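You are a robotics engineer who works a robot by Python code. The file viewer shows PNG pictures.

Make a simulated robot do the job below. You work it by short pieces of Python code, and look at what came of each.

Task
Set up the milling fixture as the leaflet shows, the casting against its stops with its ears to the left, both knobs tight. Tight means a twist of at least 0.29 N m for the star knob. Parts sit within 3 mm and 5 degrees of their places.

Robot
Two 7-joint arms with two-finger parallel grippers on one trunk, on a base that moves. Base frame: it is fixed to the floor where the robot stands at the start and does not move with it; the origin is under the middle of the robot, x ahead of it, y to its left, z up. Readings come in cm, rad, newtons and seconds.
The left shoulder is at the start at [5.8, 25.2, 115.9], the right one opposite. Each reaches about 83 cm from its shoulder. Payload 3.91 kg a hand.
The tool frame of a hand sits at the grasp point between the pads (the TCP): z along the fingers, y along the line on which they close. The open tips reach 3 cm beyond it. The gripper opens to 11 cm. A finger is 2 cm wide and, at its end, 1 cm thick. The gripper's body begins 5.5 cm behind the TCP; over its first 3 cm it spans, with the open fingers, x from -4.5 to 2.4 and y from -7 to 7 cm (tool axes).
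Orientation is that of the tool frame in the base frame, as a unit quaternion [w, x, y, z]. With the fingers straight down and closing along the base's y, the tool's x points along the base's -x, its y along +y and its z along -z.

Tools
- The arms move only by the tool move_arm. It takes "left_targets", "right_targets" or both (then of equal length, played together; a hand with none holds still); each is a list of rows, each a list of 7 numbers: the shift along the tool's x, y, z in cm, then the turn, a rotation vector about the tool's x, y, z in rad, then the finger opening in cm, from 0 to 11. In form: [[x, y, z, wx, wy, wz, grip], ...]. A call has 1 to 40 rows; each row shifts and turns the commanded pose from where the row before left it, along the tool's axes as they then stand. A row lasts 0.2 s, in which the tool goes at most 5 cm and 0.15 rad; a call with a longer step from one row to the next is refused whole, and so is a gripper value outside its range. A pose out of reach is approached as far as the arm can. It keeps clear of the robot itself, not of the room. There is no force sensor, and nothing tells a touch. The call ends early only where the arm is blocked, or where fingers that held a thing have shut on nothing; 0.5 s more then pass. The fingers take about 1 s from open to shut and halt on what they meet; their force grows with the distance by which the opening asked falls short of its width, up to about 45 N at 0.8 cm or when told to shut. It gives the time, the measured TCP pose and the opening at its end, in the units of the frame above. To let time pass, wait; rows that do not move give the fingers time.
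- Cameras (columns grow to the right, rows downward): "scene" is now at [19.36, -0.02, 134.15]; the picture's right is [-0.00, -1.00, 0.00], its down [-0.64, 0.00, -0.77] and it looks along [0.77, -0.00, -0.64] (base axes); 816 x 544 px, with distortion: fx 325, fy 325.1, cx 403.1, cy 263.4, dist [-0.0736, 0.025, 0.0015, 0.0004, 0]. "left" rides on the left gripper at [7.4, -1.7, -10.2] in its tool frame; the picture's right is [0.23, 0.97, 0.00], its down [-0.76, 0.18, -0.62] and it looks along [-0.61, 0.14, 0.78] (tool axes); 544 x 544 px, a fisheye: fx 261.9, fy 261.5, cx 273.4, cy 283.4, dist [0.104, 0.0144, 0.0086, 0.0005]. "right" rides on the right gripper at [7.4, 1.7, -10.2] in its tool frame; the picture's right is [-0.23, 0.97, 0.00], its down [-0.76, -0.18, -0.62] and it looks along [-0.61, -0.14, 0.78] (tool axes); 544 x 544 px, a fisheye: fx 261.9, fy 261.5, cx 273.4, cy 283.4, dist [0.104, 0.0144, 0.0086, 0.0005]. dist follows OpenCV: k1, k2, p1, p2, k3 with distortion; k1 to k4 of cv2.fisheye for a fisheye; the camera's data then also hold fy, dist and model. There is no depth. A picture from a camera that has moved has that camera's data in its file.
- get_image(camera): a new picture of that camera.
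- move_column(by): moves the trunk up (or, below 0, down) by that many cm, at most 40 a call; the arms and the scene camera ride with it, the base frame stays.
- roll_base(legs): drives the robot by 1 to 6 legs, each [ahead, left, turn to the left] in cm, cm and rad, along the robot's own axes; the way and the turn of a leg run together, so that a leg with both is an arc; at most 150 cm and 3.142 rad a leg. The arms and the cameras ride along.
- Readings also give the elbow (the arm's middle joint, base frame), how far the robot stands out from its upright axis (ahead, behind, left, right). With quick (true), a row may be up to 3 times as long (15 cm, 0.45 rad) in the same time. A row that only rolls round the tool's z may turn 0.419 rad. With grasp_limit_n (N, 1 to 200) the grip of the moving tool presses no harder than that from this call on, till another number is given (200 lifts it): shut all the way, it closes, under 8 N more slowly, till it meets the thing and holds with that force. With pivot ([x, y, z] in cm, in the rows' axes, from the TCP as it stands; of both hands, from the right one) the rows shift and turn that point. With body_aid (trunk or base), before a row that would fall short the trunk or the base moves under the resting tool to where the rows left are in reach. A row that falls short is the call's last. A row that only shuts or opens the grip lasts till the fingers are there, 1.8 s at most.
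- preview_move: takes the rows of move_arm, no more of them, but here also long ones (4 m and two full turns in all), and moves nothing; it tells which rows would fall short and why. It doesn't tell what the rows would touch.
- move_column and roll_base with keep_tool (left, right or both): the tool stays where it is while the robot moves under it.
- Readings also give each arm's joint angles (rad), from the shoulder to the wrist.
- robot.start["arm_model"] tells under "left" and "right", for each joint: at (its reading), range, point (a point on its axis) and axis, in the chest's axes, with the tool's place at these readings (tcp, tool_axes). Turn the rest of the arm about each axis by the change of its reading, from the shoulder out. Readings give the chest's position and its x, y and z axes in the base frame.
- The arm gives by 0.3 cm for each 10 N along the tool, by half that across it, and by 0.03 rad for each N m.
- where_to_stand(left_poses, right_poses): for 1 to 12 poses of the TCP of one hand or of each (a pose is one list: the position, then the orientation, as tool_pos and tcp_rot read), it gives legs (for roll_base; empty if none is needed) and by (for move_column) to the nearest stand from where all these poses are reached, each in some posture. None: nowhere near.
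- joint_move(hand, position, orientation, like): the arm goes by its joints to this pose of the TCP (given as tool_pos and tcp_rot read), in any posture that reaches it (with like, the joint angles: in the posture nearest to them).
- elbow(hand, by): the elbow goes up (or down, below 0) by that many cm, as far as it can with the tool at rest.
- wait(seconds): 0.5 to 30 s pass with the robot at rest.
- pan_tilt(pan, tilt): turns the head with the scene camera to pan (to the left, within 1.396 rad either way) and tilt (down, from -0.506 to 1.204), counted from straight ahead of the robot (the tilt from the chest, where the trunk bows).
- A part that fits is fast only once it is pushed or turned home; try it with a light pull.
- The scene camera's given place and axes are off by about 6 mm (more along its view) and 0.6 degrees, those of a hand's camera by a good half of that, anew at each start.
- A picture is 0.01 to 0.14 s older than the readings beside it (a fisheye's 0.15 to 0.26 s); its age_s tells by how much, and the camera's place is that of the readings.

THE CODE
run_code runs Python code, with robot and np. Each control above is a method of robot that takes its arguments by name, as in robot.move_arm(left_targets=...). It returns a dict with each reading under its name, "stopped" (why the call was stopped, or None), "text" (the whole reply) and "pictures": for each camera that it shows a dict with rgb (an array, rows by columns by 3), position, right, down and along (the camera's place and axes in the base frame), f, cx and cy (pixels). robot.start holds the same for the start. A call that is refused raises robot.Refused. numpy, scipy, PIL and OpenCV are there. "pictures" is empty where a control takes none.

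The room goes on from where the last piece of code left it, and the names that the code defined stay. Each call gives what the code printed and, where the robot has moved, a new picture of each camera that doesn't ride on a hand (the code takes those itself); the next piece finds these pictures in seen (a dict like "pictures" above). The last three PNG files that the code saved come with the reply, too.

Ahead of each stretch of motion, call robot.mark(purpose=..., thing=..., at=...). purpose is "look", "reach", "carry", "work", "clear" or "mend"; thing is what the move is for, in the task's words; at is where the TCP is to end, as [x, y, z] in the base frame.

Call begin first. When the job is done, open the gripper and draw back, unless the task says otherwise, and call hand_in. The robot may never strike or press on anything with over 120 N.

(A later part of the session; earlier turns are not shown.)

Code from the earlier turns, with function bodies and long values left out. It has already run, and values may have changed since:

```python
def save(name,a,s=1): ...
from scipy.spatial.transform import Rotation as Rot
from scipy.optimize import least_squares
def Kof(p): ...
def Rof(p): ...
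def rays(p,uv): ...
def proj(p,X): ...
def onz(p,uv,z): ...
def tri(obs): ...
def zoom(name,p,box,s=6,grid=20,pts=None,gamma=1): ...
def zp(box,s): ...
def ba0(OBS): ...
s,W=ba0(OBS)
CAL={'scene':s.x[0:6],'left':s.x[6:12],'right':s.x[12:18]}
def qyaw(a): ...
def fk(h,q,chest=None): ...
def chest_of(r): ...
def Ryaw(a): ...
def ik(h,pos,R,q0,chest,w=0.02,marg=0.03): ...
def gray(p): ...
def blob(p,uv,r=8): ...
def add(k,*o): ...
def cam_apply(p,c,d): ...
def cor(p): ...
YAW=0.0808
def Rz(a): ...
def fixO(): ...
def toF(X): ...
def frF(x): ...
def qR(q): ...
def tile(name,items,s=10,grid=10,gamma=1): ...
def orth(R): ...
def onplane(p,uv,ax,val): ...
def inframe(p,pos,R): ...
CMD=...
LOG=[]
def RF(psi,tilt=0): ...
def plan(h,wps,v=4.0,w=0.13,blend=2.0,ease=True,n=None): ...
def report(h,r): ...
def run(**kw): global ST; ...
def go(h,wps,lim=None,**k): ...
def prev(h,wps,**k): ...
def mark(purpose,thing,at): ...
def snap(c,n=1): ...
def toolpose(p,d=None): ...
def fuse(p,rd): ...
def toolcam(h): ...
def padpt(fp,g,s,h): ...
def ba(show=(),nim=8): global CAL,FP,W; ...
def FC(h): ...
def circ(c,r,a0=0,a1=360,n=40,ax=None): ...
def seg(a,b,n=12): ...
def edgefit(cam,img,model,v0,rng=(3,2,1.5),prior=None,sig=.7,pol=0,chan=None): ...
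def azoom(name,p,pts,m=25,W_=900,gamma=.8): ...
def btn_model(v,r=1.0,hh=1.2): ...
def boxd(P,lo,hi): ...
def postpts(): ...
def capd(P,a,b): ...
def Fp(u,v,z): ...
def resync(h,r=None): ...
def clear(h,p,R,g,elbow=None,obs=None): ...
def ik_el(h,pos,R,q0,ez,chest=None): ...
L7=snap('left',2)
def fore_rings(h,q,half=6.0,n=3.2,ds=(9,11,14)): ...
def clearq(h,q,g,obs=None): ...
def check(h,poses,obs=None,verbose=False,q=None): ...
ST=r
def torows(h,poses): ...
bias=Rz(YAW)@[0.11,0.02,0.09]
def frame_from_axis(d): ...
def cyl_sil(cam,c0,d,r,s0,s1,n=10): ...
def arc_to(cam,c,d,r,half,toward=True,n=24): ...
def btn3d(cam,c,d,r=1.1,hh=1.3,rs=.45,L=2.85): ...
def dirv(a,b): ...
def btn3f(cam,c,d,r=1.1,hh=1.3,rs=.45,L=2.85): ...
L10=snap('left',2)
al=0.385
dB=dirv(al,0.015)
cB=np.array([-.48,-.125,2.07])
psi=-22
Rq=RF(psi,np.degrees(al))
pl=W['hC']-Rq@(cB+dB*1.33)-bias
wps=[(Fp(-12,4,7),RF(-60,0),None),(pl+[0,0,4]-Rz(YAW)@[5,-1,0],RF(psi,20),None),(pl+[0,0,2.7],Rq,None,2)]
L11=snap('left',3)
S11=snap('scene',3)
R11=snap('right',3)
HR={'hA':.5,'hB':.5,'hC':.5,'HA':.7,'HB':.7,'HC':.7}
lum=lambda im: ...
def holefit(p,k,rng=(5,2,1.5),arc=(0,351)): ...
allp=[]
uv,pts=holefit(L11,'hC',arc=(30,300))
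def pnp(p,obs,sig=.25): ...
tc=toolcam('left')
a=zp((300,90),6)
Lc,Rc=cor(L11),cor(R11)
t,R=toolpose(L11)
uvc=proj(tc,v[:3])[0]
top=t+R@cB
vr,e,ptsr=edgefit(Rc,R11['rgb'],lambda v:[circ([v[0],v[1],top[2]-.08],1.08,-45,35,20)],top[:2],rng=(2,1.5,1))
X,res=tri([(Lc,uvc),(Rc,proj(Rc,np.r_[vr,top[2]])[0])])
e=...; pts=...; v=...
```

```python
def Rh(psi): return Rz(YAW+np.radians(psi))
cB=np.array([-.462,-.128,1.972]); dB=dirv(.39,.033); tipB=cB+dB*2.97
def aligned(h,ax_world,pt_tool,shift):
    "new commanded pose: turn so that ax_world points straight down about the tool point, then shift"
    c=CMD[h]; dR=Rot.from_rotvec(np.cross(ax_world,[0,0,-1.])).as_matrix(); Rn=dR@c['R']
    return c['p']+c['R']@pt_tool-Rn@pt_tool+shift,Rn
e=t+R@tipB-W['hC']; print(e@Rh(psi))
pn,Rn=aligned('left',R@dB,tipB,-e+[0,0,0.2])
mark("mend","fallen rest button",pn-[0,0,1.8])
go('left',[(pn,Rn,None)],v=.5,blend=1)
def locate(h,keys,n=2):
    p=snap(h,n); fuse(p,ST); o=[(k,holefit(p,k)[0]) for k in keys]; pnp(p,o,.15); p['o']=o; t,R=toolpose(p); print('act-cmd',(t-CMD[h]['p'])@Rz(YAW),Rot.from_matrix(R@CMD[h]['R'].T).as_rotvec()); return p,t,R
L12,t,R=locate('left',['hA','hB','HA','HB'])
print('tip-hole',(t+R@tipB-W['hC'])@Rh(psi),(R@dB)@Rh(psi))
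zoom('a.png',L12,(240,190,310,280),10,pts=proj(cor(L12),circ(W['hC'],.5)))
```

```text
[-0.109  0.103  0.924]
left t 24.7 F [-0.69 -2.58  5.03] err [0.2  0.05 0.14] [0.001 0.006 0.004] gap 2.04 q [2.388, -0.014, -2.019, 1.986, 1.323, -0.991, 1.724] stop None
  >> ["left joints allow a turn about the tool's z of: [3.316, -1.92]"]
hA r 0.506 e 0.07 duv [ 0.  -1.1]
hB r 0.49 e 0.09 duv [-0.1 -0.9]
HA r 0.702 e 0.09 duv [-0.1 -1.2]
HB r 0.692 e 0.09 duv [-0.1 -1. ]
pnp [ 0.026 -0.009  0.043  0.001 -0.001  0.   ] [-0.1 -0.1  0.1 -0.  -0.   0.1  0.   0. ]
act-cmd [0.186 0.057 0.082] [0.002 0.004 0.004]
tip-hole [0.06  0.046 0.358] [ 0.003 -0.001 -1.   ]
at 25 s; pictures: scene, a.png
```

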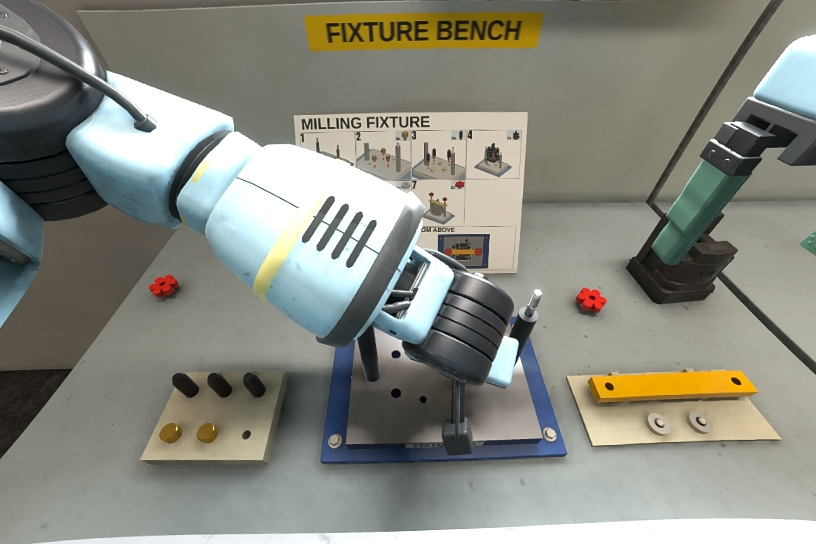

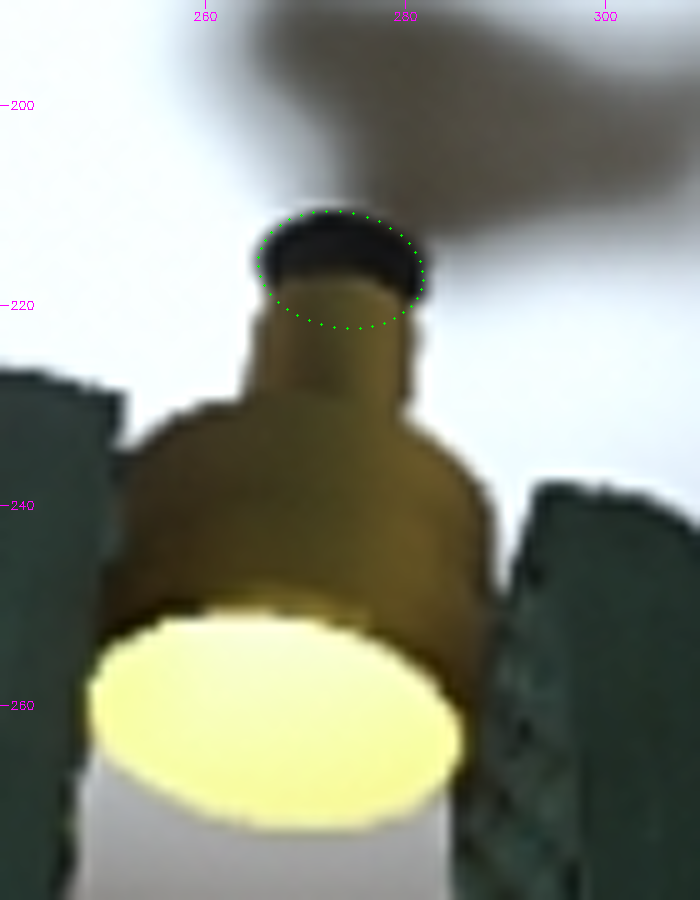

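```python
def shift(h,d,g=None,v=.4,blend=1,**k): return go(h,[(CMD[h]['p']+np.array(d),None,g)],v=v,blend=blend,**k)
shift('left',Rh(psi)@[-.04,-.045,-.75])
L13,t,R=locate('left',['hA','hB','HA','HB'])
print('tip-hole',(t+R@tipB-W['hC'])@Rh(psi),(R@dB)@Rh(psi),clearq('left',ST['left_joint angles'],3.8))
zoom('a.png',L13,(240,190,310,280),10,pts=proj(cor(L13),circ(W['hC'],.5)))
```

```text
left t 25.8 F [-0.8  -2.72  4.33] err [ 0.16 -0.05  0.19] [0.002 0.002 0.006] gap 2.04 q [2.395, -0.026, -2.037, 1.986, 1.314, -0.976, 1.742] stop None
  >> ["left joints allow a turn about the tool's z of: [2.618, -1.92]"]
hA r 0.516 e 0.09 duv [-0.8  1.8]
hB r 0.494 e 0.1 duv [-0.7  1.8]
HA r 0.72 e 0.09 duv [-0.   1.9]
HB r 0.702 e 0.09 duv [-0.4  1.9]
pnp [ 0.01  0.06 -0.15 -0.    0.    0.  ] [ 0.1  0.   0.   0.  -0.1 -0.  -0.  -0. ]
act-cmd [ 0.199  0.084 -0.033] [0.002 0.005 0.005]
tip-hole [ 0.018  0.03  -0.508] [ 0.002 -0.001 -1.   ] 3.9
at 26 s; pictures: scene, a.png
```

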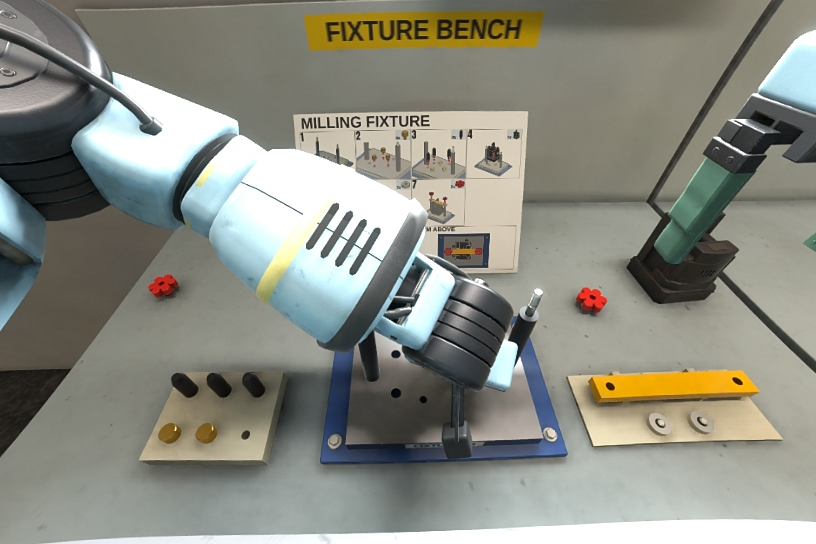

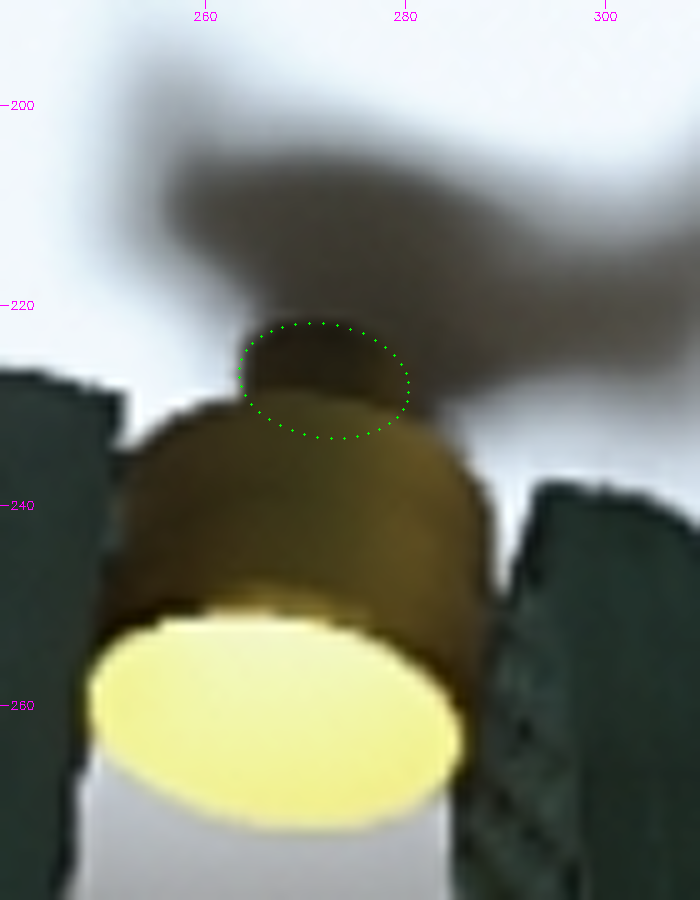

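```python
mark("work","first rest button, pressed home",CMD['left']['p']-[0,0,1.1])
shift('left',[0,0,-1.65],v=.5)
L14,t,R=locate('left',['hA','hB','HA','HB'])
v,e,pts=edgefit(tc,L14['rgb'],lambda v:[circ(v[:3],1.01,0,351,ax=frame_from_axis(dirv(v[3],v[4])))],np.r_[cB,.38,0],rng=(2.5,1,.8)); print(v,e)
print('top-hole',(t+R@cB-W['hC'])@Rh(psi),(R@dB)@Rh(psi),clearq('left',ST['left_joint angles'],3.8))
def height_on_axis(p,uv,k):
    cc=cor(p); s=least_squares(lambda z:proj(cc,W[k]+[0,0,z[0]])[0]-uv,[1.]); return s.x[0],s.fun
print(height_on_axis(L14,proj(tc,v[:3])[0],'hC'),height_on_axis(L13,uvc,'hC'))
zoom('a.png',L14,(230,200,320,290),10,pts=pts)
```

```text
left t 27.0 F [-0.82 -2.66  3.09] err [0.13 0.   0.6 ] [ 0.001 -0.004  0.006] gap 2.04 q [2.368, -0.038, -2.054, 1.981, 1.271, -0.976, 1.766] stop None
  >> ["left joints allow a turn about the tool's z of: [1.745, -2.094]"]
hA r 0.512 e 0.01 duv [-1.2  0.5]
hB r 0.488 e 0.01 duv [-1.   0.6]
HA r 0.71 e 0.1 duv [-1.   0.5]
HB r 0.699 e 0.09 duv [-0.8  0.6]
pnp [ 0.008  0.052 -0.032  0.     0.001  0.001] [-0.1  0.   0.1 -0.   0.1  0.  -0.1 -0.1]
act-cmd [0.162 0.065 0.548] [ 0.001 -0.004  0.005]
[-0.499 -0.114  2.046  0.399  0.033] 0.01868308481322068
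top-hole [-0.002  0.004  1.404] [ 0.012  0.001 -1.   ] 3.3
(np.float64(1.392169570420904), array([-0.172, -0.028])) (np.float64(2.4663493176314146), array([-0.641, -0.106]))
at 27 s; pictures: scene, a.png
```

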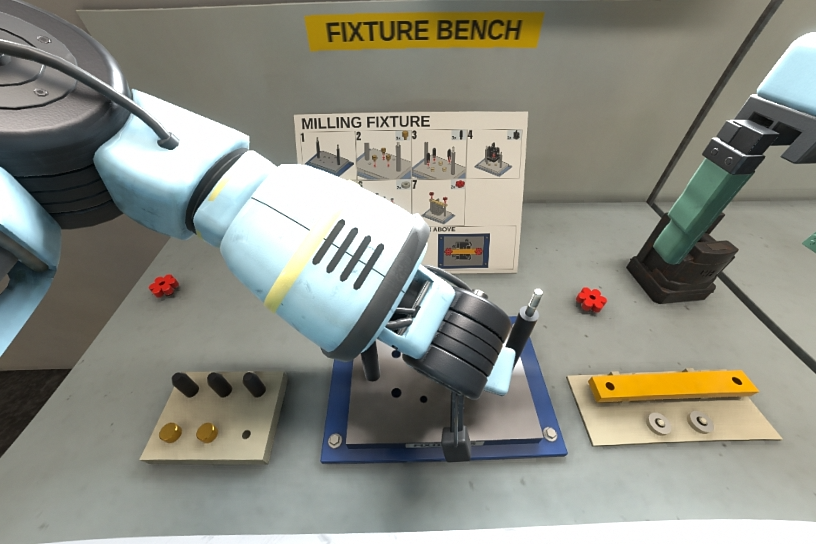

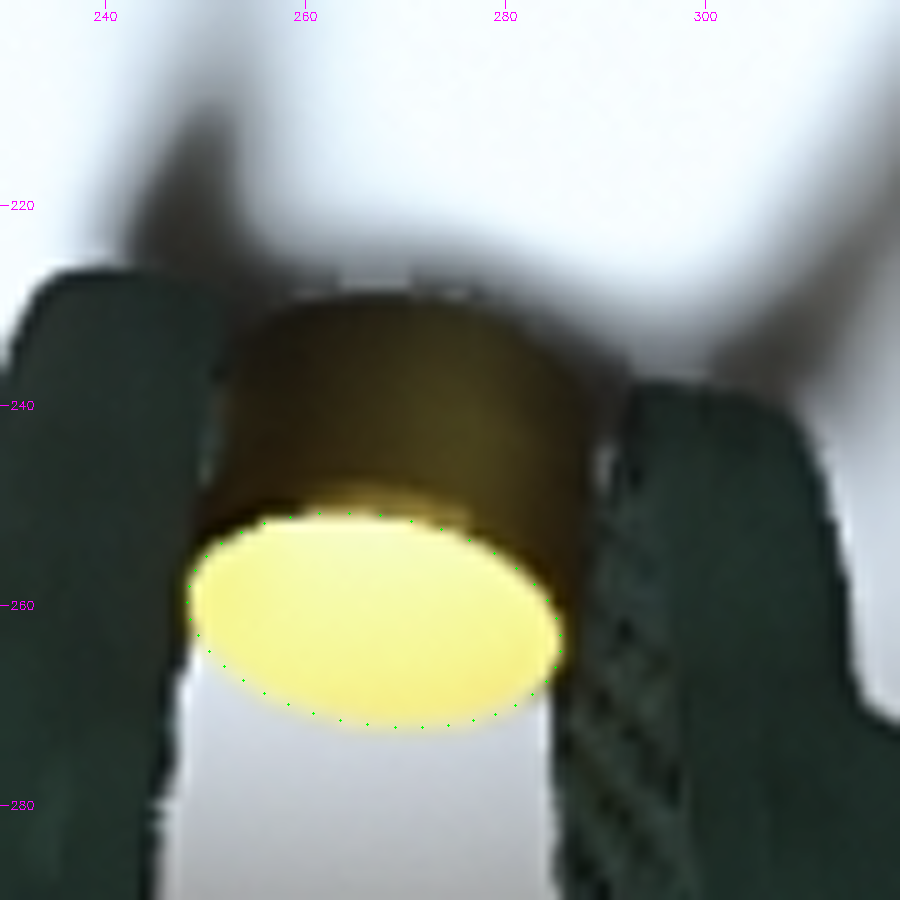

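```python
mark("work","first rest button, light pull",CMD['left']['p']+[0,0,.75])
shift('left',[0,0,.75],v=.4)
L15,t,R=locate('left',['hA','hB','HA','HB'])
v,e,pts=edgefit(tc,L15['rgb'],lambda v:[circ(v[:3],1.01,0,351,ax=frame_from_axis(dirv(v[3],v[4])))],np.r_[cB,.38,0],rng=(2.5,1,.8)); print(v,e)
print('top-hole',(t+R@cB-W['hC'])@Rh(psi),height_on_axis(L15,proj(tc,v[:3])[0],'hC'))
zoom('a.png',L15,(230,200,320,290),10,pts=pts)
```

```text
left t 28.1 F [-0.81 -2.74  3.27] err [ 0.14 -0.07  0.03] [0.001 0.008 0.003] gap 2.04 q [2.368, -0.033, -2.047, 1.981, 1.285, -0.977, 1.754] stop None
  >> ["left joints allow a turn about the tool's z of: [2.094, -1.92]"]
hA r 0.519 e 0.09 duv [-1.1  1.2]
hB r 0.491 e 0.1 duv [-0.8  1.3]
HA r 0.717 e 0.09 duv [-0.1  1.2]
HB r 0.706 e 0.1 duv [-0.3  1.4]
pnp [ 0.033  0.075 -0.129 -0.     0.    -0.001] [ 0.1 -0.1  0.1  0.1 -0.1  0.  -0.1 -0. ]
act-cmd [ 0.169  0.054 -0.119] [0.002 0.005 0.005]
[-0.485 -0.117  2.019  0.408  0.033] 0.04795219374121731
top-hole [-0.006 -0.006  1.476] (np.float64(1.4637134459120673), array([-0.006, -0.001]))
at 28 s; pictures: scene, a.png
```

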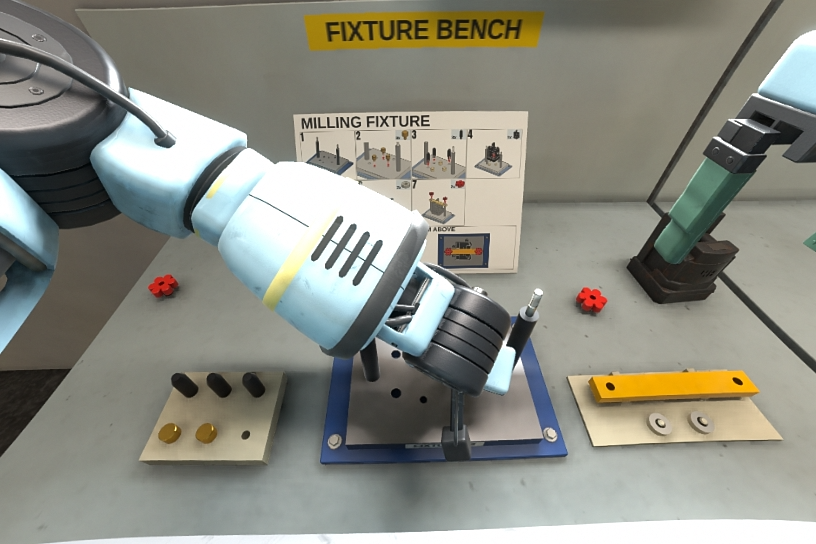

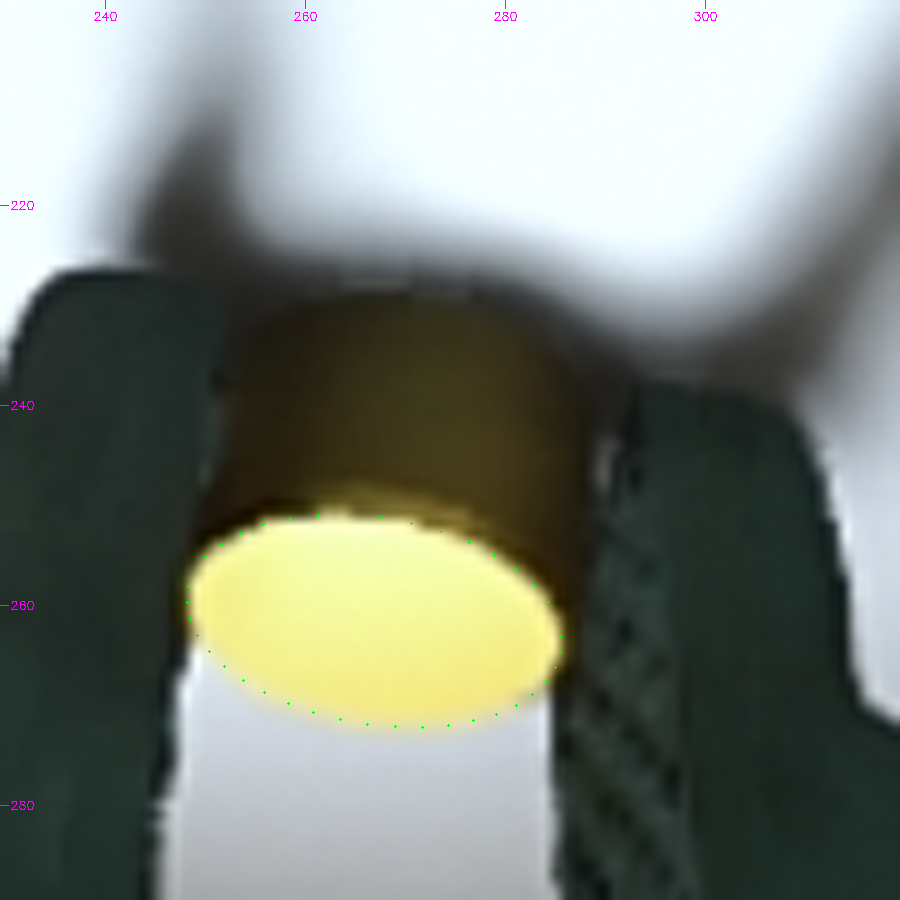

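```python
shift('left',[0,0,.25],v=.4)
L16,t,R=locate('left',['hA','hB','HA','HB'])
v,e,pts=edgefit(tc,L16['rgb'],lambda v:[circ(v[:3],1.01,0,351,ax=frame_from_axis(dirv(v[3],v[4])))],np.r_[cB,.38,0],rng=(2.5,1,.8)); print(v,e)
print('top-hole',(t+R@cB-W['hC'])@Rh(psi),height_on_axis(L16,proj(tc,v[:3])[0],'hC'))
```

```text
left t 28.6 F [-0.82 -2.48  3.5 ] err [0.13 0.18 0.01] [0.001 0.004 0.004] gap 2.04 q [2.374, -0.03, -2.044, 1.983, 1.292, -0.979, 1.749] stop None
  >> ["left joints allow a turn about the tool's z of: [2.269, -1.92]"]
hA r 0.522 e 0.07 duv [2.6 2.7]
hB r 0.501 e 0.08 duv [1.  2.3]
HA r 0.723 e 0.07 duv [3.1 3. ]
HB r 0.711 e 0.08 duv [1.6 2.6]
pnp [ 0.022 -0.084 -0.204 -0.001 -0.     0.002] [-0.  -0.   0.2  0.1 -0.1 -0.   0.  -0. ]
act-cmd [ 0.17   0.051 -0.204] [0.001 0.006 0.004]
[-0.486 -0.117  2.021  0.404  0.033] 0.06322329734893087
top-hole [-0.005 -0.011  1.642] (np.float64(1.6288490010151764), array([0.097, 0.016]))
at 29 s; pictures: scene
```

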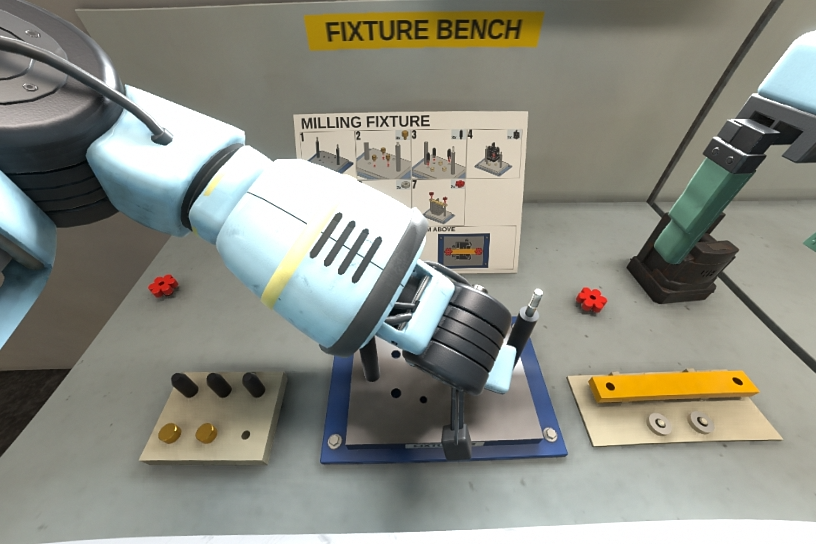

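```python
def btn_top(p,k,z0=1.4,rng=(3,1.5,1)):
    cc=cor(p); v,e,pts=edgefit(cc,p['rgb'],lambda v:[circ([v[0],v[1],W[k][2]+z0],v[2],0,351)],np.r_[W[k][:2],1.01],rng=rng)
    z,res=height_on_axis(p,proj(cc,[v[0],v[1],W[k][2]+z0])[0],k); print('top height',round(z,3),res,'r',round(v[2],3),'e',round(e,2)); return z,pts
L16,t,R=locate('left',['hA','hB','HA','HB']); btn_top(L16,'hC',1.65)
mark("mend","first rest button, grip higher",CMD['left']['p'])
go('left',[(None,None,2.9)],n=1)
import time; time.sleep(.5)
L17,t,R=locate('left',['hA','hB','HA','HB']); z,pts=btn_top(L17,'hC',1.5,rng=(4,2,1))
zoom('a.png',L17,(225,200,325,290),10,pts=pts)
```

```text
hA r 0.523 e 0.08 duv [2.6 2.7]
hB r 0.501 e 0.09 duv [1.  2.3]
HA r 0.723 e 0.08 duv [3.1 3. ]
HB r 0.71 e 0.1 duv [1.6 2.6]
pnp [ 0.022 -0.083 -0.204 -0.001 -0.     0.002] [-0.  -0.   0.2  0.1 -0.1 -0.   0.  -0. ]
act-cmd [ 0.17   0.052 -0.204] [0.001 0.006 0.004]
top height 1.637 [0.098 0.016] r 1.004 e 0.07
left t 29.2 F [-0.81 -2.48  3.51] err [0.14 0.18 0.02] [0.001 0.004 0.004] gap 2.85 q [2.374, -0.03, -2.044, 1.983, 1.292, -0.979, 1.749] stop None
  >> ["left joints allow a turn about the tool's z of: [2.269, -1.92]"]
hA r 0.513 e 0.08 duv [2.1 0.5]
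hB r 0.497 e 0.08 duv [1.  0.4]
HA r 0.711 e 0.09 duv [2.1 0.7]
HB r 0.7 e 0.09 duv [1.3 0.7]
pnp [ 0.024 -0.079 -0.059 -0.001 -0.001  0.001] [-0.1 -0.   0.1  0.1 -0.  -0.  -0.  -0.1]
act-cmd [ 0.177  0.05  -0.047] [0.001 0.006 0.004]
top height 1.369 [0.415 0.068] r 0.977 e 0.1
at 29 s; pictures: scene, a.png
```

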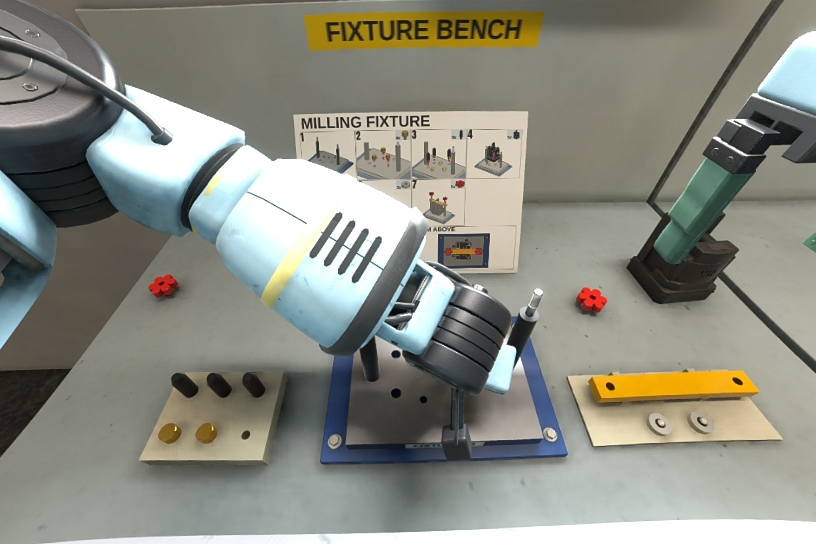

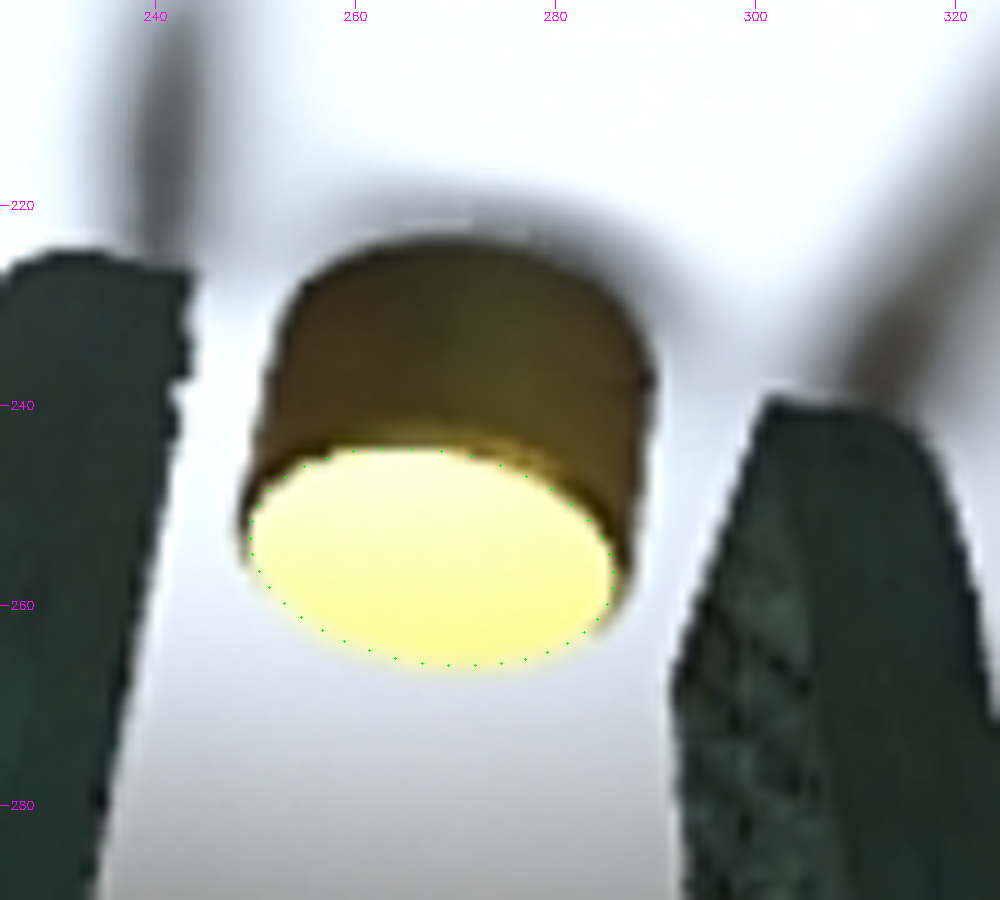

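```python
print([p['age_s'] for p in (L12,L13,L14,L15,L16,L17)])
for l in LOG[-6:]:
    r=l[1]; print(r['time_s'],toF(fk('left',r['left_joint angles'],(np.array([27.05,-4.2,116.8]),chest_of(r)[1]))[0]),toF(l[0]['left']['p']),r['chest axes'][0],r['trunk travel left (down, up)'])
cc=cor(L17); dz=np.array([0,0,-1.])
v,e,pts=edgefit(cc,L17['rgb'],lambda v:[arc_to(cc,W['hC']+[0,0,v[0]]+Rh(psi)@[0,v[2],0],dz,v[1],75)]+cyl_sil(cc,W['hC']+Rh(psi)@[0,v[2],0],-dz,v[1],.2,1.2),[0,1.1,0],rng=(2,1,1)); print(v,e)
zoom('a.png',L17,(235,210,305,275),14,pts=pts,gamma=.6)
cc=cor(L7)
for k in ('btn2','btn3'):
    v,e,pts=edgefit(cc,L7['rgb'],lambda v:[arc_to(cc,np.r_[v[:2],W[k][2]-v[2]],dz,v[3],75),arc_to(cc,np.r_[v[:2],W[k][2]-.03],dz,v[3]-.07,60,False)]+cyl_sil(cc,np.r_[v[:2],W[k][2]],dz,v[3],.2,1.2),np.r_[W[k][:2],1.3,1.1],rng=(2,1,1)); print(k,v,e)
```

```text
[0.193, 0.209, 0.192, 0.208, 0.191, 0.191]
24.7 [-0.676 -2.619  4.819] [-0.897 -2.638  4.888] [0.9073, 0.0783, -0.4131] [-42.2, 9.2]
25.8 [-0.751 -2.607  4.311] [-0.951 -2.665  4.138] [0.9061, 0.0782, -0.4158] [-42.2, 9.2]
27.0 [-0.764 -2.696  3.125] [-0.951 -2.665  2.488] [0.9065, 0.0782, -0.4148] [-42.2, 9.2]
28.1 [-0.889 -2.689  3.257] [-0.951 -2.665  3.238] [0.906, 0.0782, -0.416] [-42.2, 9.2]
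28.6 [-0.837 -2.616  3.527] [-0.951 -2.665  3.488] [0.9061, 0.0782, -0.4158] [-42.2, 9.2]
29.2 [-0.837 -2.615  3.527] [-0.951 -2.665  3.488] [0.9061, 0.0782, -0.4158] [-42.2, 9.2]
[-0.025  1.092 -0.013] 0.10108186440661697
btn2 [52.929 24.281  1.428  1.088] 0.08129542596705777
btn3 [52.512 29.258  1.411  1.086] 0.08596785535707781
at 29 s; pictures: a.png
```

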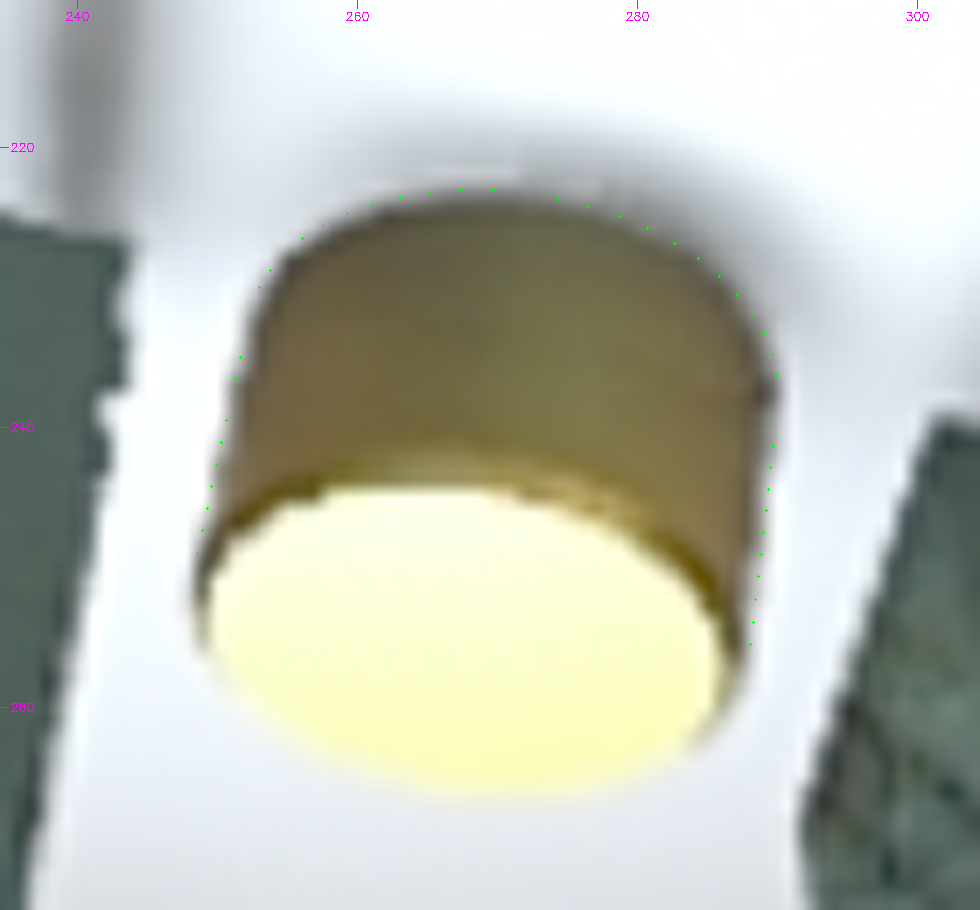

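```python
def hold(ps,n=1): return list(ps)+[ps[-1]]*n
c=CMD['left']; p0=c['p'].copy(); Rc_=c['R']
mark("mend","first rest button, pressed home again",p0)
zs=[0,.4,1.3,2.1,2.1,1.7,1.3,.8,.2,-.4,-.9,-1.1,-1.1,-1.1]
run(left=[(p0+[0,0,z],Rc_,0) for z in zs],grasp_limit_n=45)
L18,t,R=locate('left',['hA','hB','HA','HB']); z,pts=btn_top(L18,'hC',1.4)
mark("work","first rest button, light pull",p0+[0,0,.25])
run(left=[(p0+[0,0,z],Rc_,0) for z in (-.6,0,.25,.25)])
L19,t,R=locate('left',['hA','hB','HA','HB']); z,pts2=btn_top(L19,'hC',1.5)
tile('a.png',[(L18,(230,200,310,290),pts),(L19,(230,200,310,290),pts2)],8)
```

```text
left t 32.4 F [-0.8  -2.46  3.47] err [0.15 0.2  1.08] [-0.002 -0.012  0.004] gap 2.06 q [2.367, -0.033, -2.049, 1.986, 1.262, -0.984, 1.772] stop None
  >> ["left joints allow a turn about the tool's z of: [1.571, -2.094]"]
hA r 0.512 e 0.09 duv [ 2.5 -0.9]
hB r 0.492 e 0.05 duv [ 1.4 -0.3]
HA r 0.709 e 0.09 duv [ 2.5 -0.7]
HB r 0.691 e 0.1 duv [ 1.7 -0.2]
pnp [ 0.073 -0.085 -0.018 -0.    -0.     0.   ] [-0.  -0.   0.1  0.  -0.   0.  -0.  -0. ]
act-cmd [0.196 0.082 1.001] [-0.002 -0.014  0.005]
top height 1.396 [-0.496 -0.082] r 0.998 e 0.04
left t 33.4 F [-0.76 -2.64  3.76] err [0.19 0.03 0.02] [0.001 0.006 0.005] gap 2.06 q [2.37, -0.024, -2.037, 1.983, 1.295, -0.984, 1.744] stop None
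  >> ["left joints allow a turn about the tool's z of: [2.443, -1.92]"]
hA r 0.521 e 0.09 duv [1.3 1.9]
hB r 0.503 e 0.01 duv [0.4 1.7]
HA r 0.72 e 0.09 duv [1.7 2. ]
HB r 0.702 e 0.11 duv [0.8 1.9]
pnp [ 0.018 -0.031 -0.151 -0.001 -0.     0.001] [-0.  -0.   0.1  0.1 -0.1  0.   0.  -0. ]
act-cmd [ 0.206  0.049 -0.152] [0.001 0.005 0.004]
top height 1.561 [-0.017 -0.003] r 1.003 e 0.06
at 33 s; pictures: scene, a.png
```

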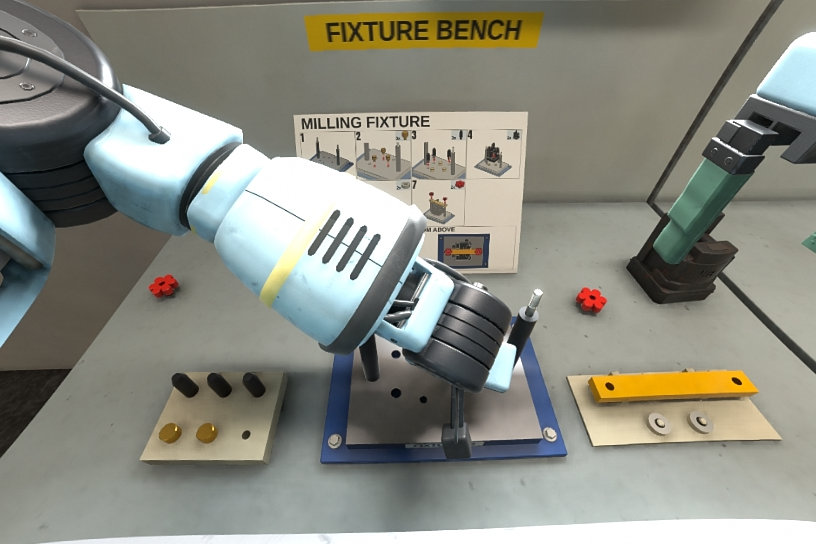

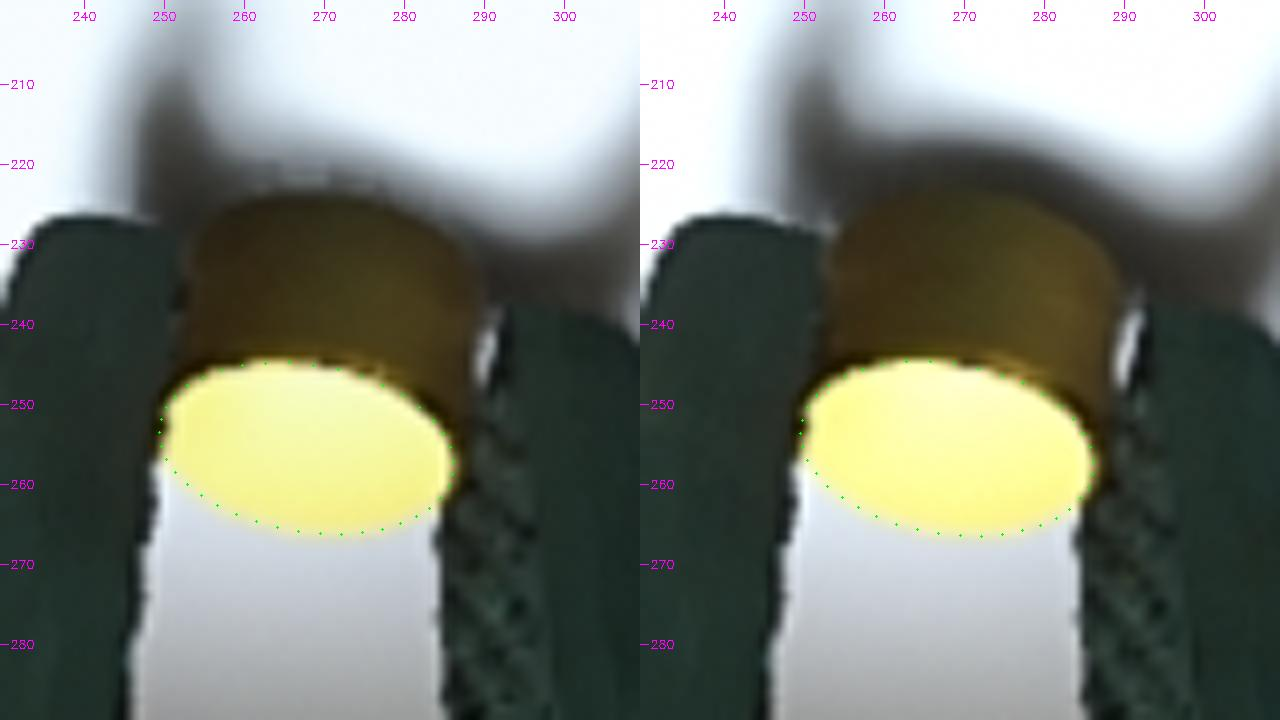

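```python
q0=np.array(ST['left_joint angles'])
def cand(k,hz,psis,tilts,obs=None,h='left'):
    res=[]
    for ps in psis:
        for tl in tilts:
            Rr=RF(ps,tl); p=W[k]+[0,0,hz]-Rr@[-.1,-.1,2.3]
            c=clear(h,p,Rr,3.2,None,obs); c2=clear(h,p+[0,0,3],Rr,3.2,None,obs); c={k_:min(c[k_],c2[k_]) for k_ in c}
            if min(c.values())<.8: continue
            q,e,el=ik_el(h,p,Rr,q0+np.array([0,0,0,0,0,0,np.radians(ps+22)]),p[2]+19+12); c['fore']=clearq(h,q,3,obs)
            res.append((min(c.values()),ps,tl,min(c,key=c.get),c['fore'],round(e,1),np.round(q,2)))
    res.sort(key=lambda x:-x[0]); print(k)
    for r in res[:7]: print('  ',r)
cand('hB',.9,range(-120,100,15),(-15,0,15))
cand('hA',.9,range(-120,100,15),(-15,0,15))
cand('HA',2.7,range(-120,100,15),(-30,-20,20,30))
cand('HB',2.7,range(-120,100,15),(-30,-20,20,30))
cand('HC',2.7,range(-120,100,15),(-20,0,20))
```

```text
hB
   (3.6, -15, -15, 'fore', 3.6, np.float64(0.0), array([ 2.28, -0.02, -2.11,  1.41,  2.2 , -1.26,  0.9 ]))
   (3.1, 0, -15, 'body', 3.5, np.float64(0.0), array([ 2.28,  0.02, -2.1 ,  1.44,  2.22, -1.21,  1.14]))
   (2.7, -30, -15, 'cam', 3.6, np.float64(0.0), array([ 2.28, -0.06, -2.11,  1.39,  2.17, -1.31,  0.68]))
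   (2.3, 90, 0, 'bump', 2.9, np.float64(0.0), array([ 2.4 ,  0.01, -2.16,  1.66,  1.99, -1.  ,  2.97]))
   (2.3, 90, 15, 'wrist', 3.8, np.float64(0.0), array([ 2.38, -0.16, -2.17,  1.49,  2.03, -1.26,  2.97]))
   (2.1, -120, -15, 'fore', 2.1, np.float64(0.0), array([ 2.27, -0.06, -2.01,  1.62,  1.71, -1.35, -0.51]))
   (1.9, -30, 0, 'fore', 1.9, np.float64(0.0), array([ 2.27,  0.09, -2.01,  1.67,  1.83, -1.15,  0.94]))
hA
   (3.1, 30, 15, 'fore', 3.1, np.float64(0.0), array([ 2.26, -0.01, -1.93,  1.99,  1.51, -1.34,  2.5 ]))
   (3.1, 45, 15, 'fore', 3.1, np.float64(0.0), array([ 2.26, -0.04, -1.94,  1.93,  1.58, -1.37,  2.71]))
   (3.0, 15, 15, 'fore', 3.0, np.float64(0.0), array([ 2.26,  0.03, -1.94,  2.04,  1.44, -1.3 ,  2.28]))
   (3.0, 60, 15, 'fore', 3.0, np.float64(0.0), array([ 2.27, -0.06, -1.94,  1.87,  1.66, -1.38,  2.91]))
   (2.8, 0, 15, 'body', 2.9, np.float64(0.0), array([ 2.26,  0.07, -1.94,  2.09,  1.38, -1.25,  2.04]))
   (2.2, -90, -15, 'wrist', 2.7, np.float64(0.0), array([ 2.27, -0.07, -1.96,  1.77,  1.82, -1.39,  0.14]))
   (2.1, -60, -15, 'wrist', 2.2, np.float64(0.0), array([ 2.27, -0.05, -1.99,  1.71,  1.96, -1.35,  0.54]))
HA
   (2.1, 45, 20, 'bump', 3.7, np.float64(0.0), array([ 2.32,  0.03, -1.95,  2.01,  1.57, -1.43,  2.72]))
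   (2.1, 45, 30, 'fing', 4.5, np.float64(0.0), array([ 2.32, -0.08, -1.97,  2.  ,  1.52, -1.56,  2.81]))
   (2.1, 60, 20, 'bump', 3.5, np.float64(0.0), array([ 2.32,  0.  , -1.95,  1.94,  1.67, -1.45,  2.9 ]))
   (2.1, 60, 30, 'fing', 4.3, np.float64(0.0), array([ 2.32, -0.12, -1.98,  1.89,  1.66, -1.57,  2.95]))
   (1.8, 30, 20, 'fing', 3.9, np.float64(0.0), array([ 2.32,  0.07, -1.94,  2.09,  1.47, -1.39,  2.52]))
   (1.8, 30, 30, 'fing', 4.8, np.float64(0.0), array([ 2.31, -0.03, -1.97,  2.1 ,  1.38, -1.52,  2.65]))
   (1.6, 75, 20, 'cam', 5.6, np.float64(0.0), array([ 2.58, -0.16, -2.19,  1.87,  2.01, -1.15,  2.97]))
HB
   (1.6, -15, -30, 'cam', 5.8, np.float64(0.0), array([ 2.34, -0.07, -2.29,  1.28,  2.56, -1.43,  0.65]))
   (1.5, -15, -20, 'cam', 4.7, np.float64(0.0), array([ 2.33,  0.05, -2.14,  1.47,  2.3 , -1.31,  0.84]))
   (1.1, 90, 20, 'fing', 4.4, np.float64(0.0), array([ 2.48, -0.14, -2.22,  1.6 ,  2.08, -1.27,  2.97]))
   (0.9, 0, -30, 'fing', 6.1, np.float64(0.0), array([ 2.34,  0.01, -2.27,  1.34,  2.59, -1.34,  0.86]))
   (0.9, 0, -20, 'fing', 5.2, np.float64(0.0), array([ 2.33,  0.11, -2.14,  1.51,  2.32, -1.24,  1.06]))
HC
   (5.1, -120, 20, 'fore', 5.1, np.float64(0.0), array([ 2.33,  0.05, -2.16,  1.45,  2.38, -0.9 , -1.11]))
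   (4.8, -15, -20, 'cam', 7.8, np.float64(0.0), array([ 2.39, -0.35, -2.48,  1.01,  2.78, -1.35,  0.54]))
   (4.6, -120, 0, 'bump', 5.2, np.float64(0.0), array([ 2.34, -0.08, -2.08,  1.43,  2.02, -1.13, -0.78]))
   (4.5, -105, 0, 'bump', 5.2, np.float64(0.0), array([ 2.34, -0.08, -2.08,  1.43,  2.02, -1.13, -0.52]))
   (4.3, -30, -20, 'body', 7.6, np.float64(0.0), array([ 2.36, -0.37, -2.43,  0.97,  2.65, -1.41,  0.36]))
   (4.3, 90, 0, 'body', 5.1, np.float64(0.0), array([ 2.34, -0.08, -2.07,  1.43,  2.02, -1.13,  2.89]))
   (3.9, -45, -20, 'body', 7.4, np.float64(0.0), array([ 2.33, -0.37, -2.34,  0.97,  2.49, -1.46,  0.19]))
at 33 s; pictures: none, as the robot has not moved
```

```python
def go(h,wps,lim=None,still=0,**k):
    kw={h:hold(plan(h,wps,**k),still)}
    if lim: kw['grasp_limit_n']=lim
    return run(**kw)
mark("work","first rest button, seated",p0)
run(left=[(p0+[0,0,-.15],Rc_,0),(p0+[0,0,-.15],Rc_,0)])
mark("clear","first rest button",Fp(-7,-1,7))
bias=Rz(YAW)@[.15,.03,0]
Rb=RF(-15,-10); gp=FC('left')-[0,0,.98]   # where the button's top centre is to sit in the tool
gp[0]+=.08
g2=W['btn2']-Rb@gp-bias
wps=[(None,None,3.6),(p0+[0,0,3],None,None,2),(Fp(-8,-1,7),RF(-18,10),None),(Fp(-11,12,7.5),RF(-15,0),None),(g2+[0,0,4.5]+Rz(YAW)@[-.7,-2,0],Rb,None),(g2+[0,0,2],None,None,2)]
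m,_,_=check('left',plan('left',wps))
assert m>1
ps=hold(plan('left',wps),1)
run(left=[(p0+[0,0,-.1],Rc_,3.6)])
mark("reach","second rest button",g2)
run(left=hold(plan('left',wps[1:]),1))
L20=snap('left',2);fuse(L20,ST)
zoom('a.png',L20,(100,60,544,400),3,gamma=.9,pts=proj(cor(L20),[W[k] for k in ('k1','btn2','btn3','pin1','pin2','pin3','kFR','kFL')]))
```

```text
left t 34.0 F [-0.75 -2.72  3.51] err [ 0.21 -0.06  0.17] [-0.001  0.002  0.003] gap 2.06 q [2.367, -0.033, -2.053, 1.979, 1.283, -0.972, 1.754] stop None
  >> ["left joints allow a turn about the tool's z of: [2.094, -1.92]"]
17 rows; min clear {'body': 2.4, 'bump': 3.7, 'fing': 1.8, 'cam': 11.3, 'brk': 9.1, 'disc': 5.4, 'wrist': 5.9, 'fore': 3.4} ikerr 0.0 q [ 2.22  1.07 -1.97  2.36  1.65 -1.45  0.99] elbow [ 43.  50. 119.]
left t 34.5 F [-0.9  -2.66  3.37] err [ 0.05  0.01 -0.02] [0.003 0.003 0.004] gap 3.64 q [2.367, -0.033, -2.053, 1.981, 1.281, -0.972, 1.756] stop None
  >> ["left joints allow a turn about the tool's z of: [2.094, -1.92]"]
left t 38.2 F [-7.54 30.96  4.24] err [0.08 0.01 0.07] [-0.001  0.003  0.004] gap 3.64 q [2.377, 1.031, -2.14, 2.358, 1.691, -1.36, 0.974] stop None
  >> ["left joints allow a turn about the tool's z of: [3.84, -2.094]"]
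at 38 s; pictures: scene, a.png
```

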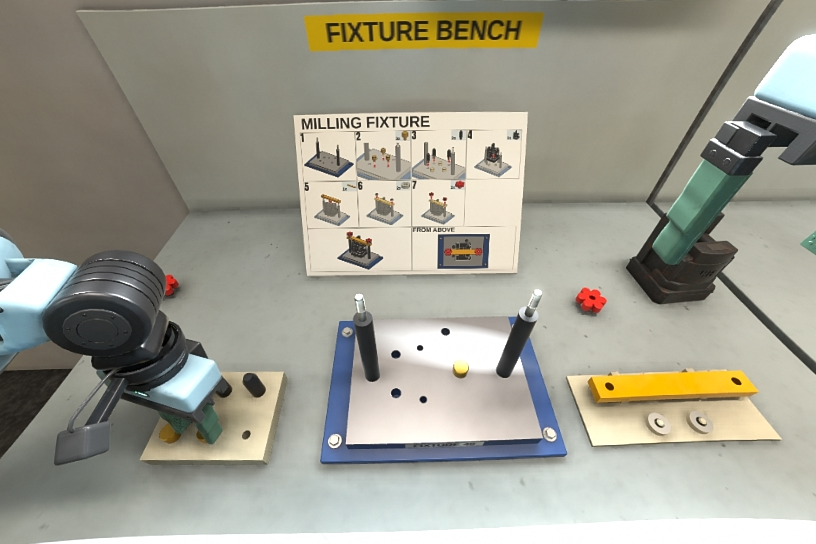

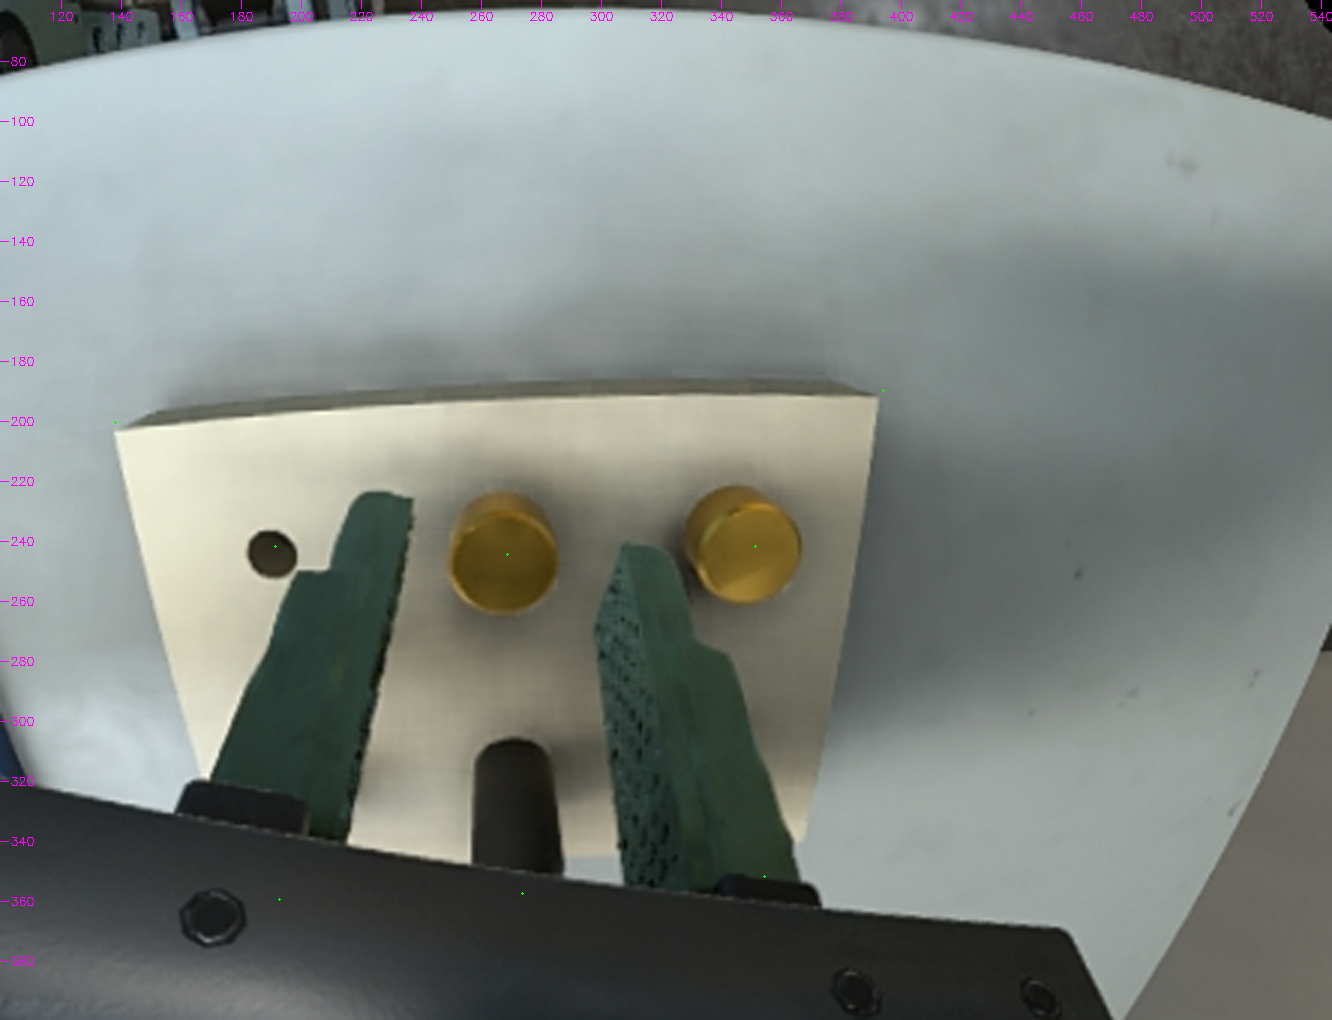

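```python
a=zp((100,60),3)
def btn_uv(p,X,duv=(0,0),rng=(3,1.5,1)):
    cc=cor(p); c=onz(cc,proj(cc,X)+duv,X[2])[0]
    v,e,pts=edgefit(cc,p['rgb'],lambda v:[arc_to(cc,np.r_[v[:2],X[2]-1.4],dz,v[2],75),arc_to(cc,np.r_[v[:2],X[2]-.08],dz,v[2]-.005,85,False)],np.r_[c[:2],1.09],rng=rng,chan=lambda im:(im[...,0]-im[...,2])/(im.sum(2)+30)*300,pol=0)
    print('btn r',round(v[2],3),'e',round(e,2)); return proj(cc,np.r_[v[:2],X[2]])[0],pts
u2,pt2=btn_uv(L20,W['btn2'],(-1,2.5));u3,pt3=btn_uv(L20,W['btn3'],(-1.5,2.5))
o=[('kFR',a(114,431)),('kFL',a(879,398)),('k1',blob(L20,a(272,554),10)[0]),('btn2',u2),('btn3',u3),('kBL',a(805,840))]
pnp(L20,o,.3); t,R=toolpose(L20); e=W['btn2']-(t+R@gp); print(e@Rz(YAW))
assert np.linalg.norm(e[:2])<.5 and abs(e[2]+2)<.3
c=CMD['left']; g2=c['p']+e
run(left=plan('left',[(g2+[0,0,1.1],None,None),(g2,None,None)],v=1,blend=1.2)+[(g2,c['R'],3.6),(g2,c['R'],0)],grasp_limit_n=30)
L21=snap('left',2);fuse(L21,ST)
zoom('a.png',L21,(100,150,460,400),4,gamma=.9,pts=proj(cor(L21),[W[k] for k in ('k1','btn2','btn3','kFR','kFL')]))
```

```text
btn r 1.058 e 0.1
btn r 1.091 e 0.12
pnp [-0.171  0.057 -0.029  0.     0.001 -0.001] [-0.2  0.3  0.4  0.4  0.3  0.  -0.1 -0.3  0.  -0.8 -0.4  0.3]
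[ 0.238 -0.054 -1.988]
left t 40.4 F [-7.31 30.87  2.24] err [ 0.08 -0.02  0.06] [-0.001  0.003  0.004] gap 2.02 q [2.325, 1.011, -2.155, 2.34, 1.637, -1.326, 0.984] stop None
  >> ["left joints allow a turn about the tool's z of: [3.84, -1.92]"]
at 40 s; pictures: scene, a.png
```

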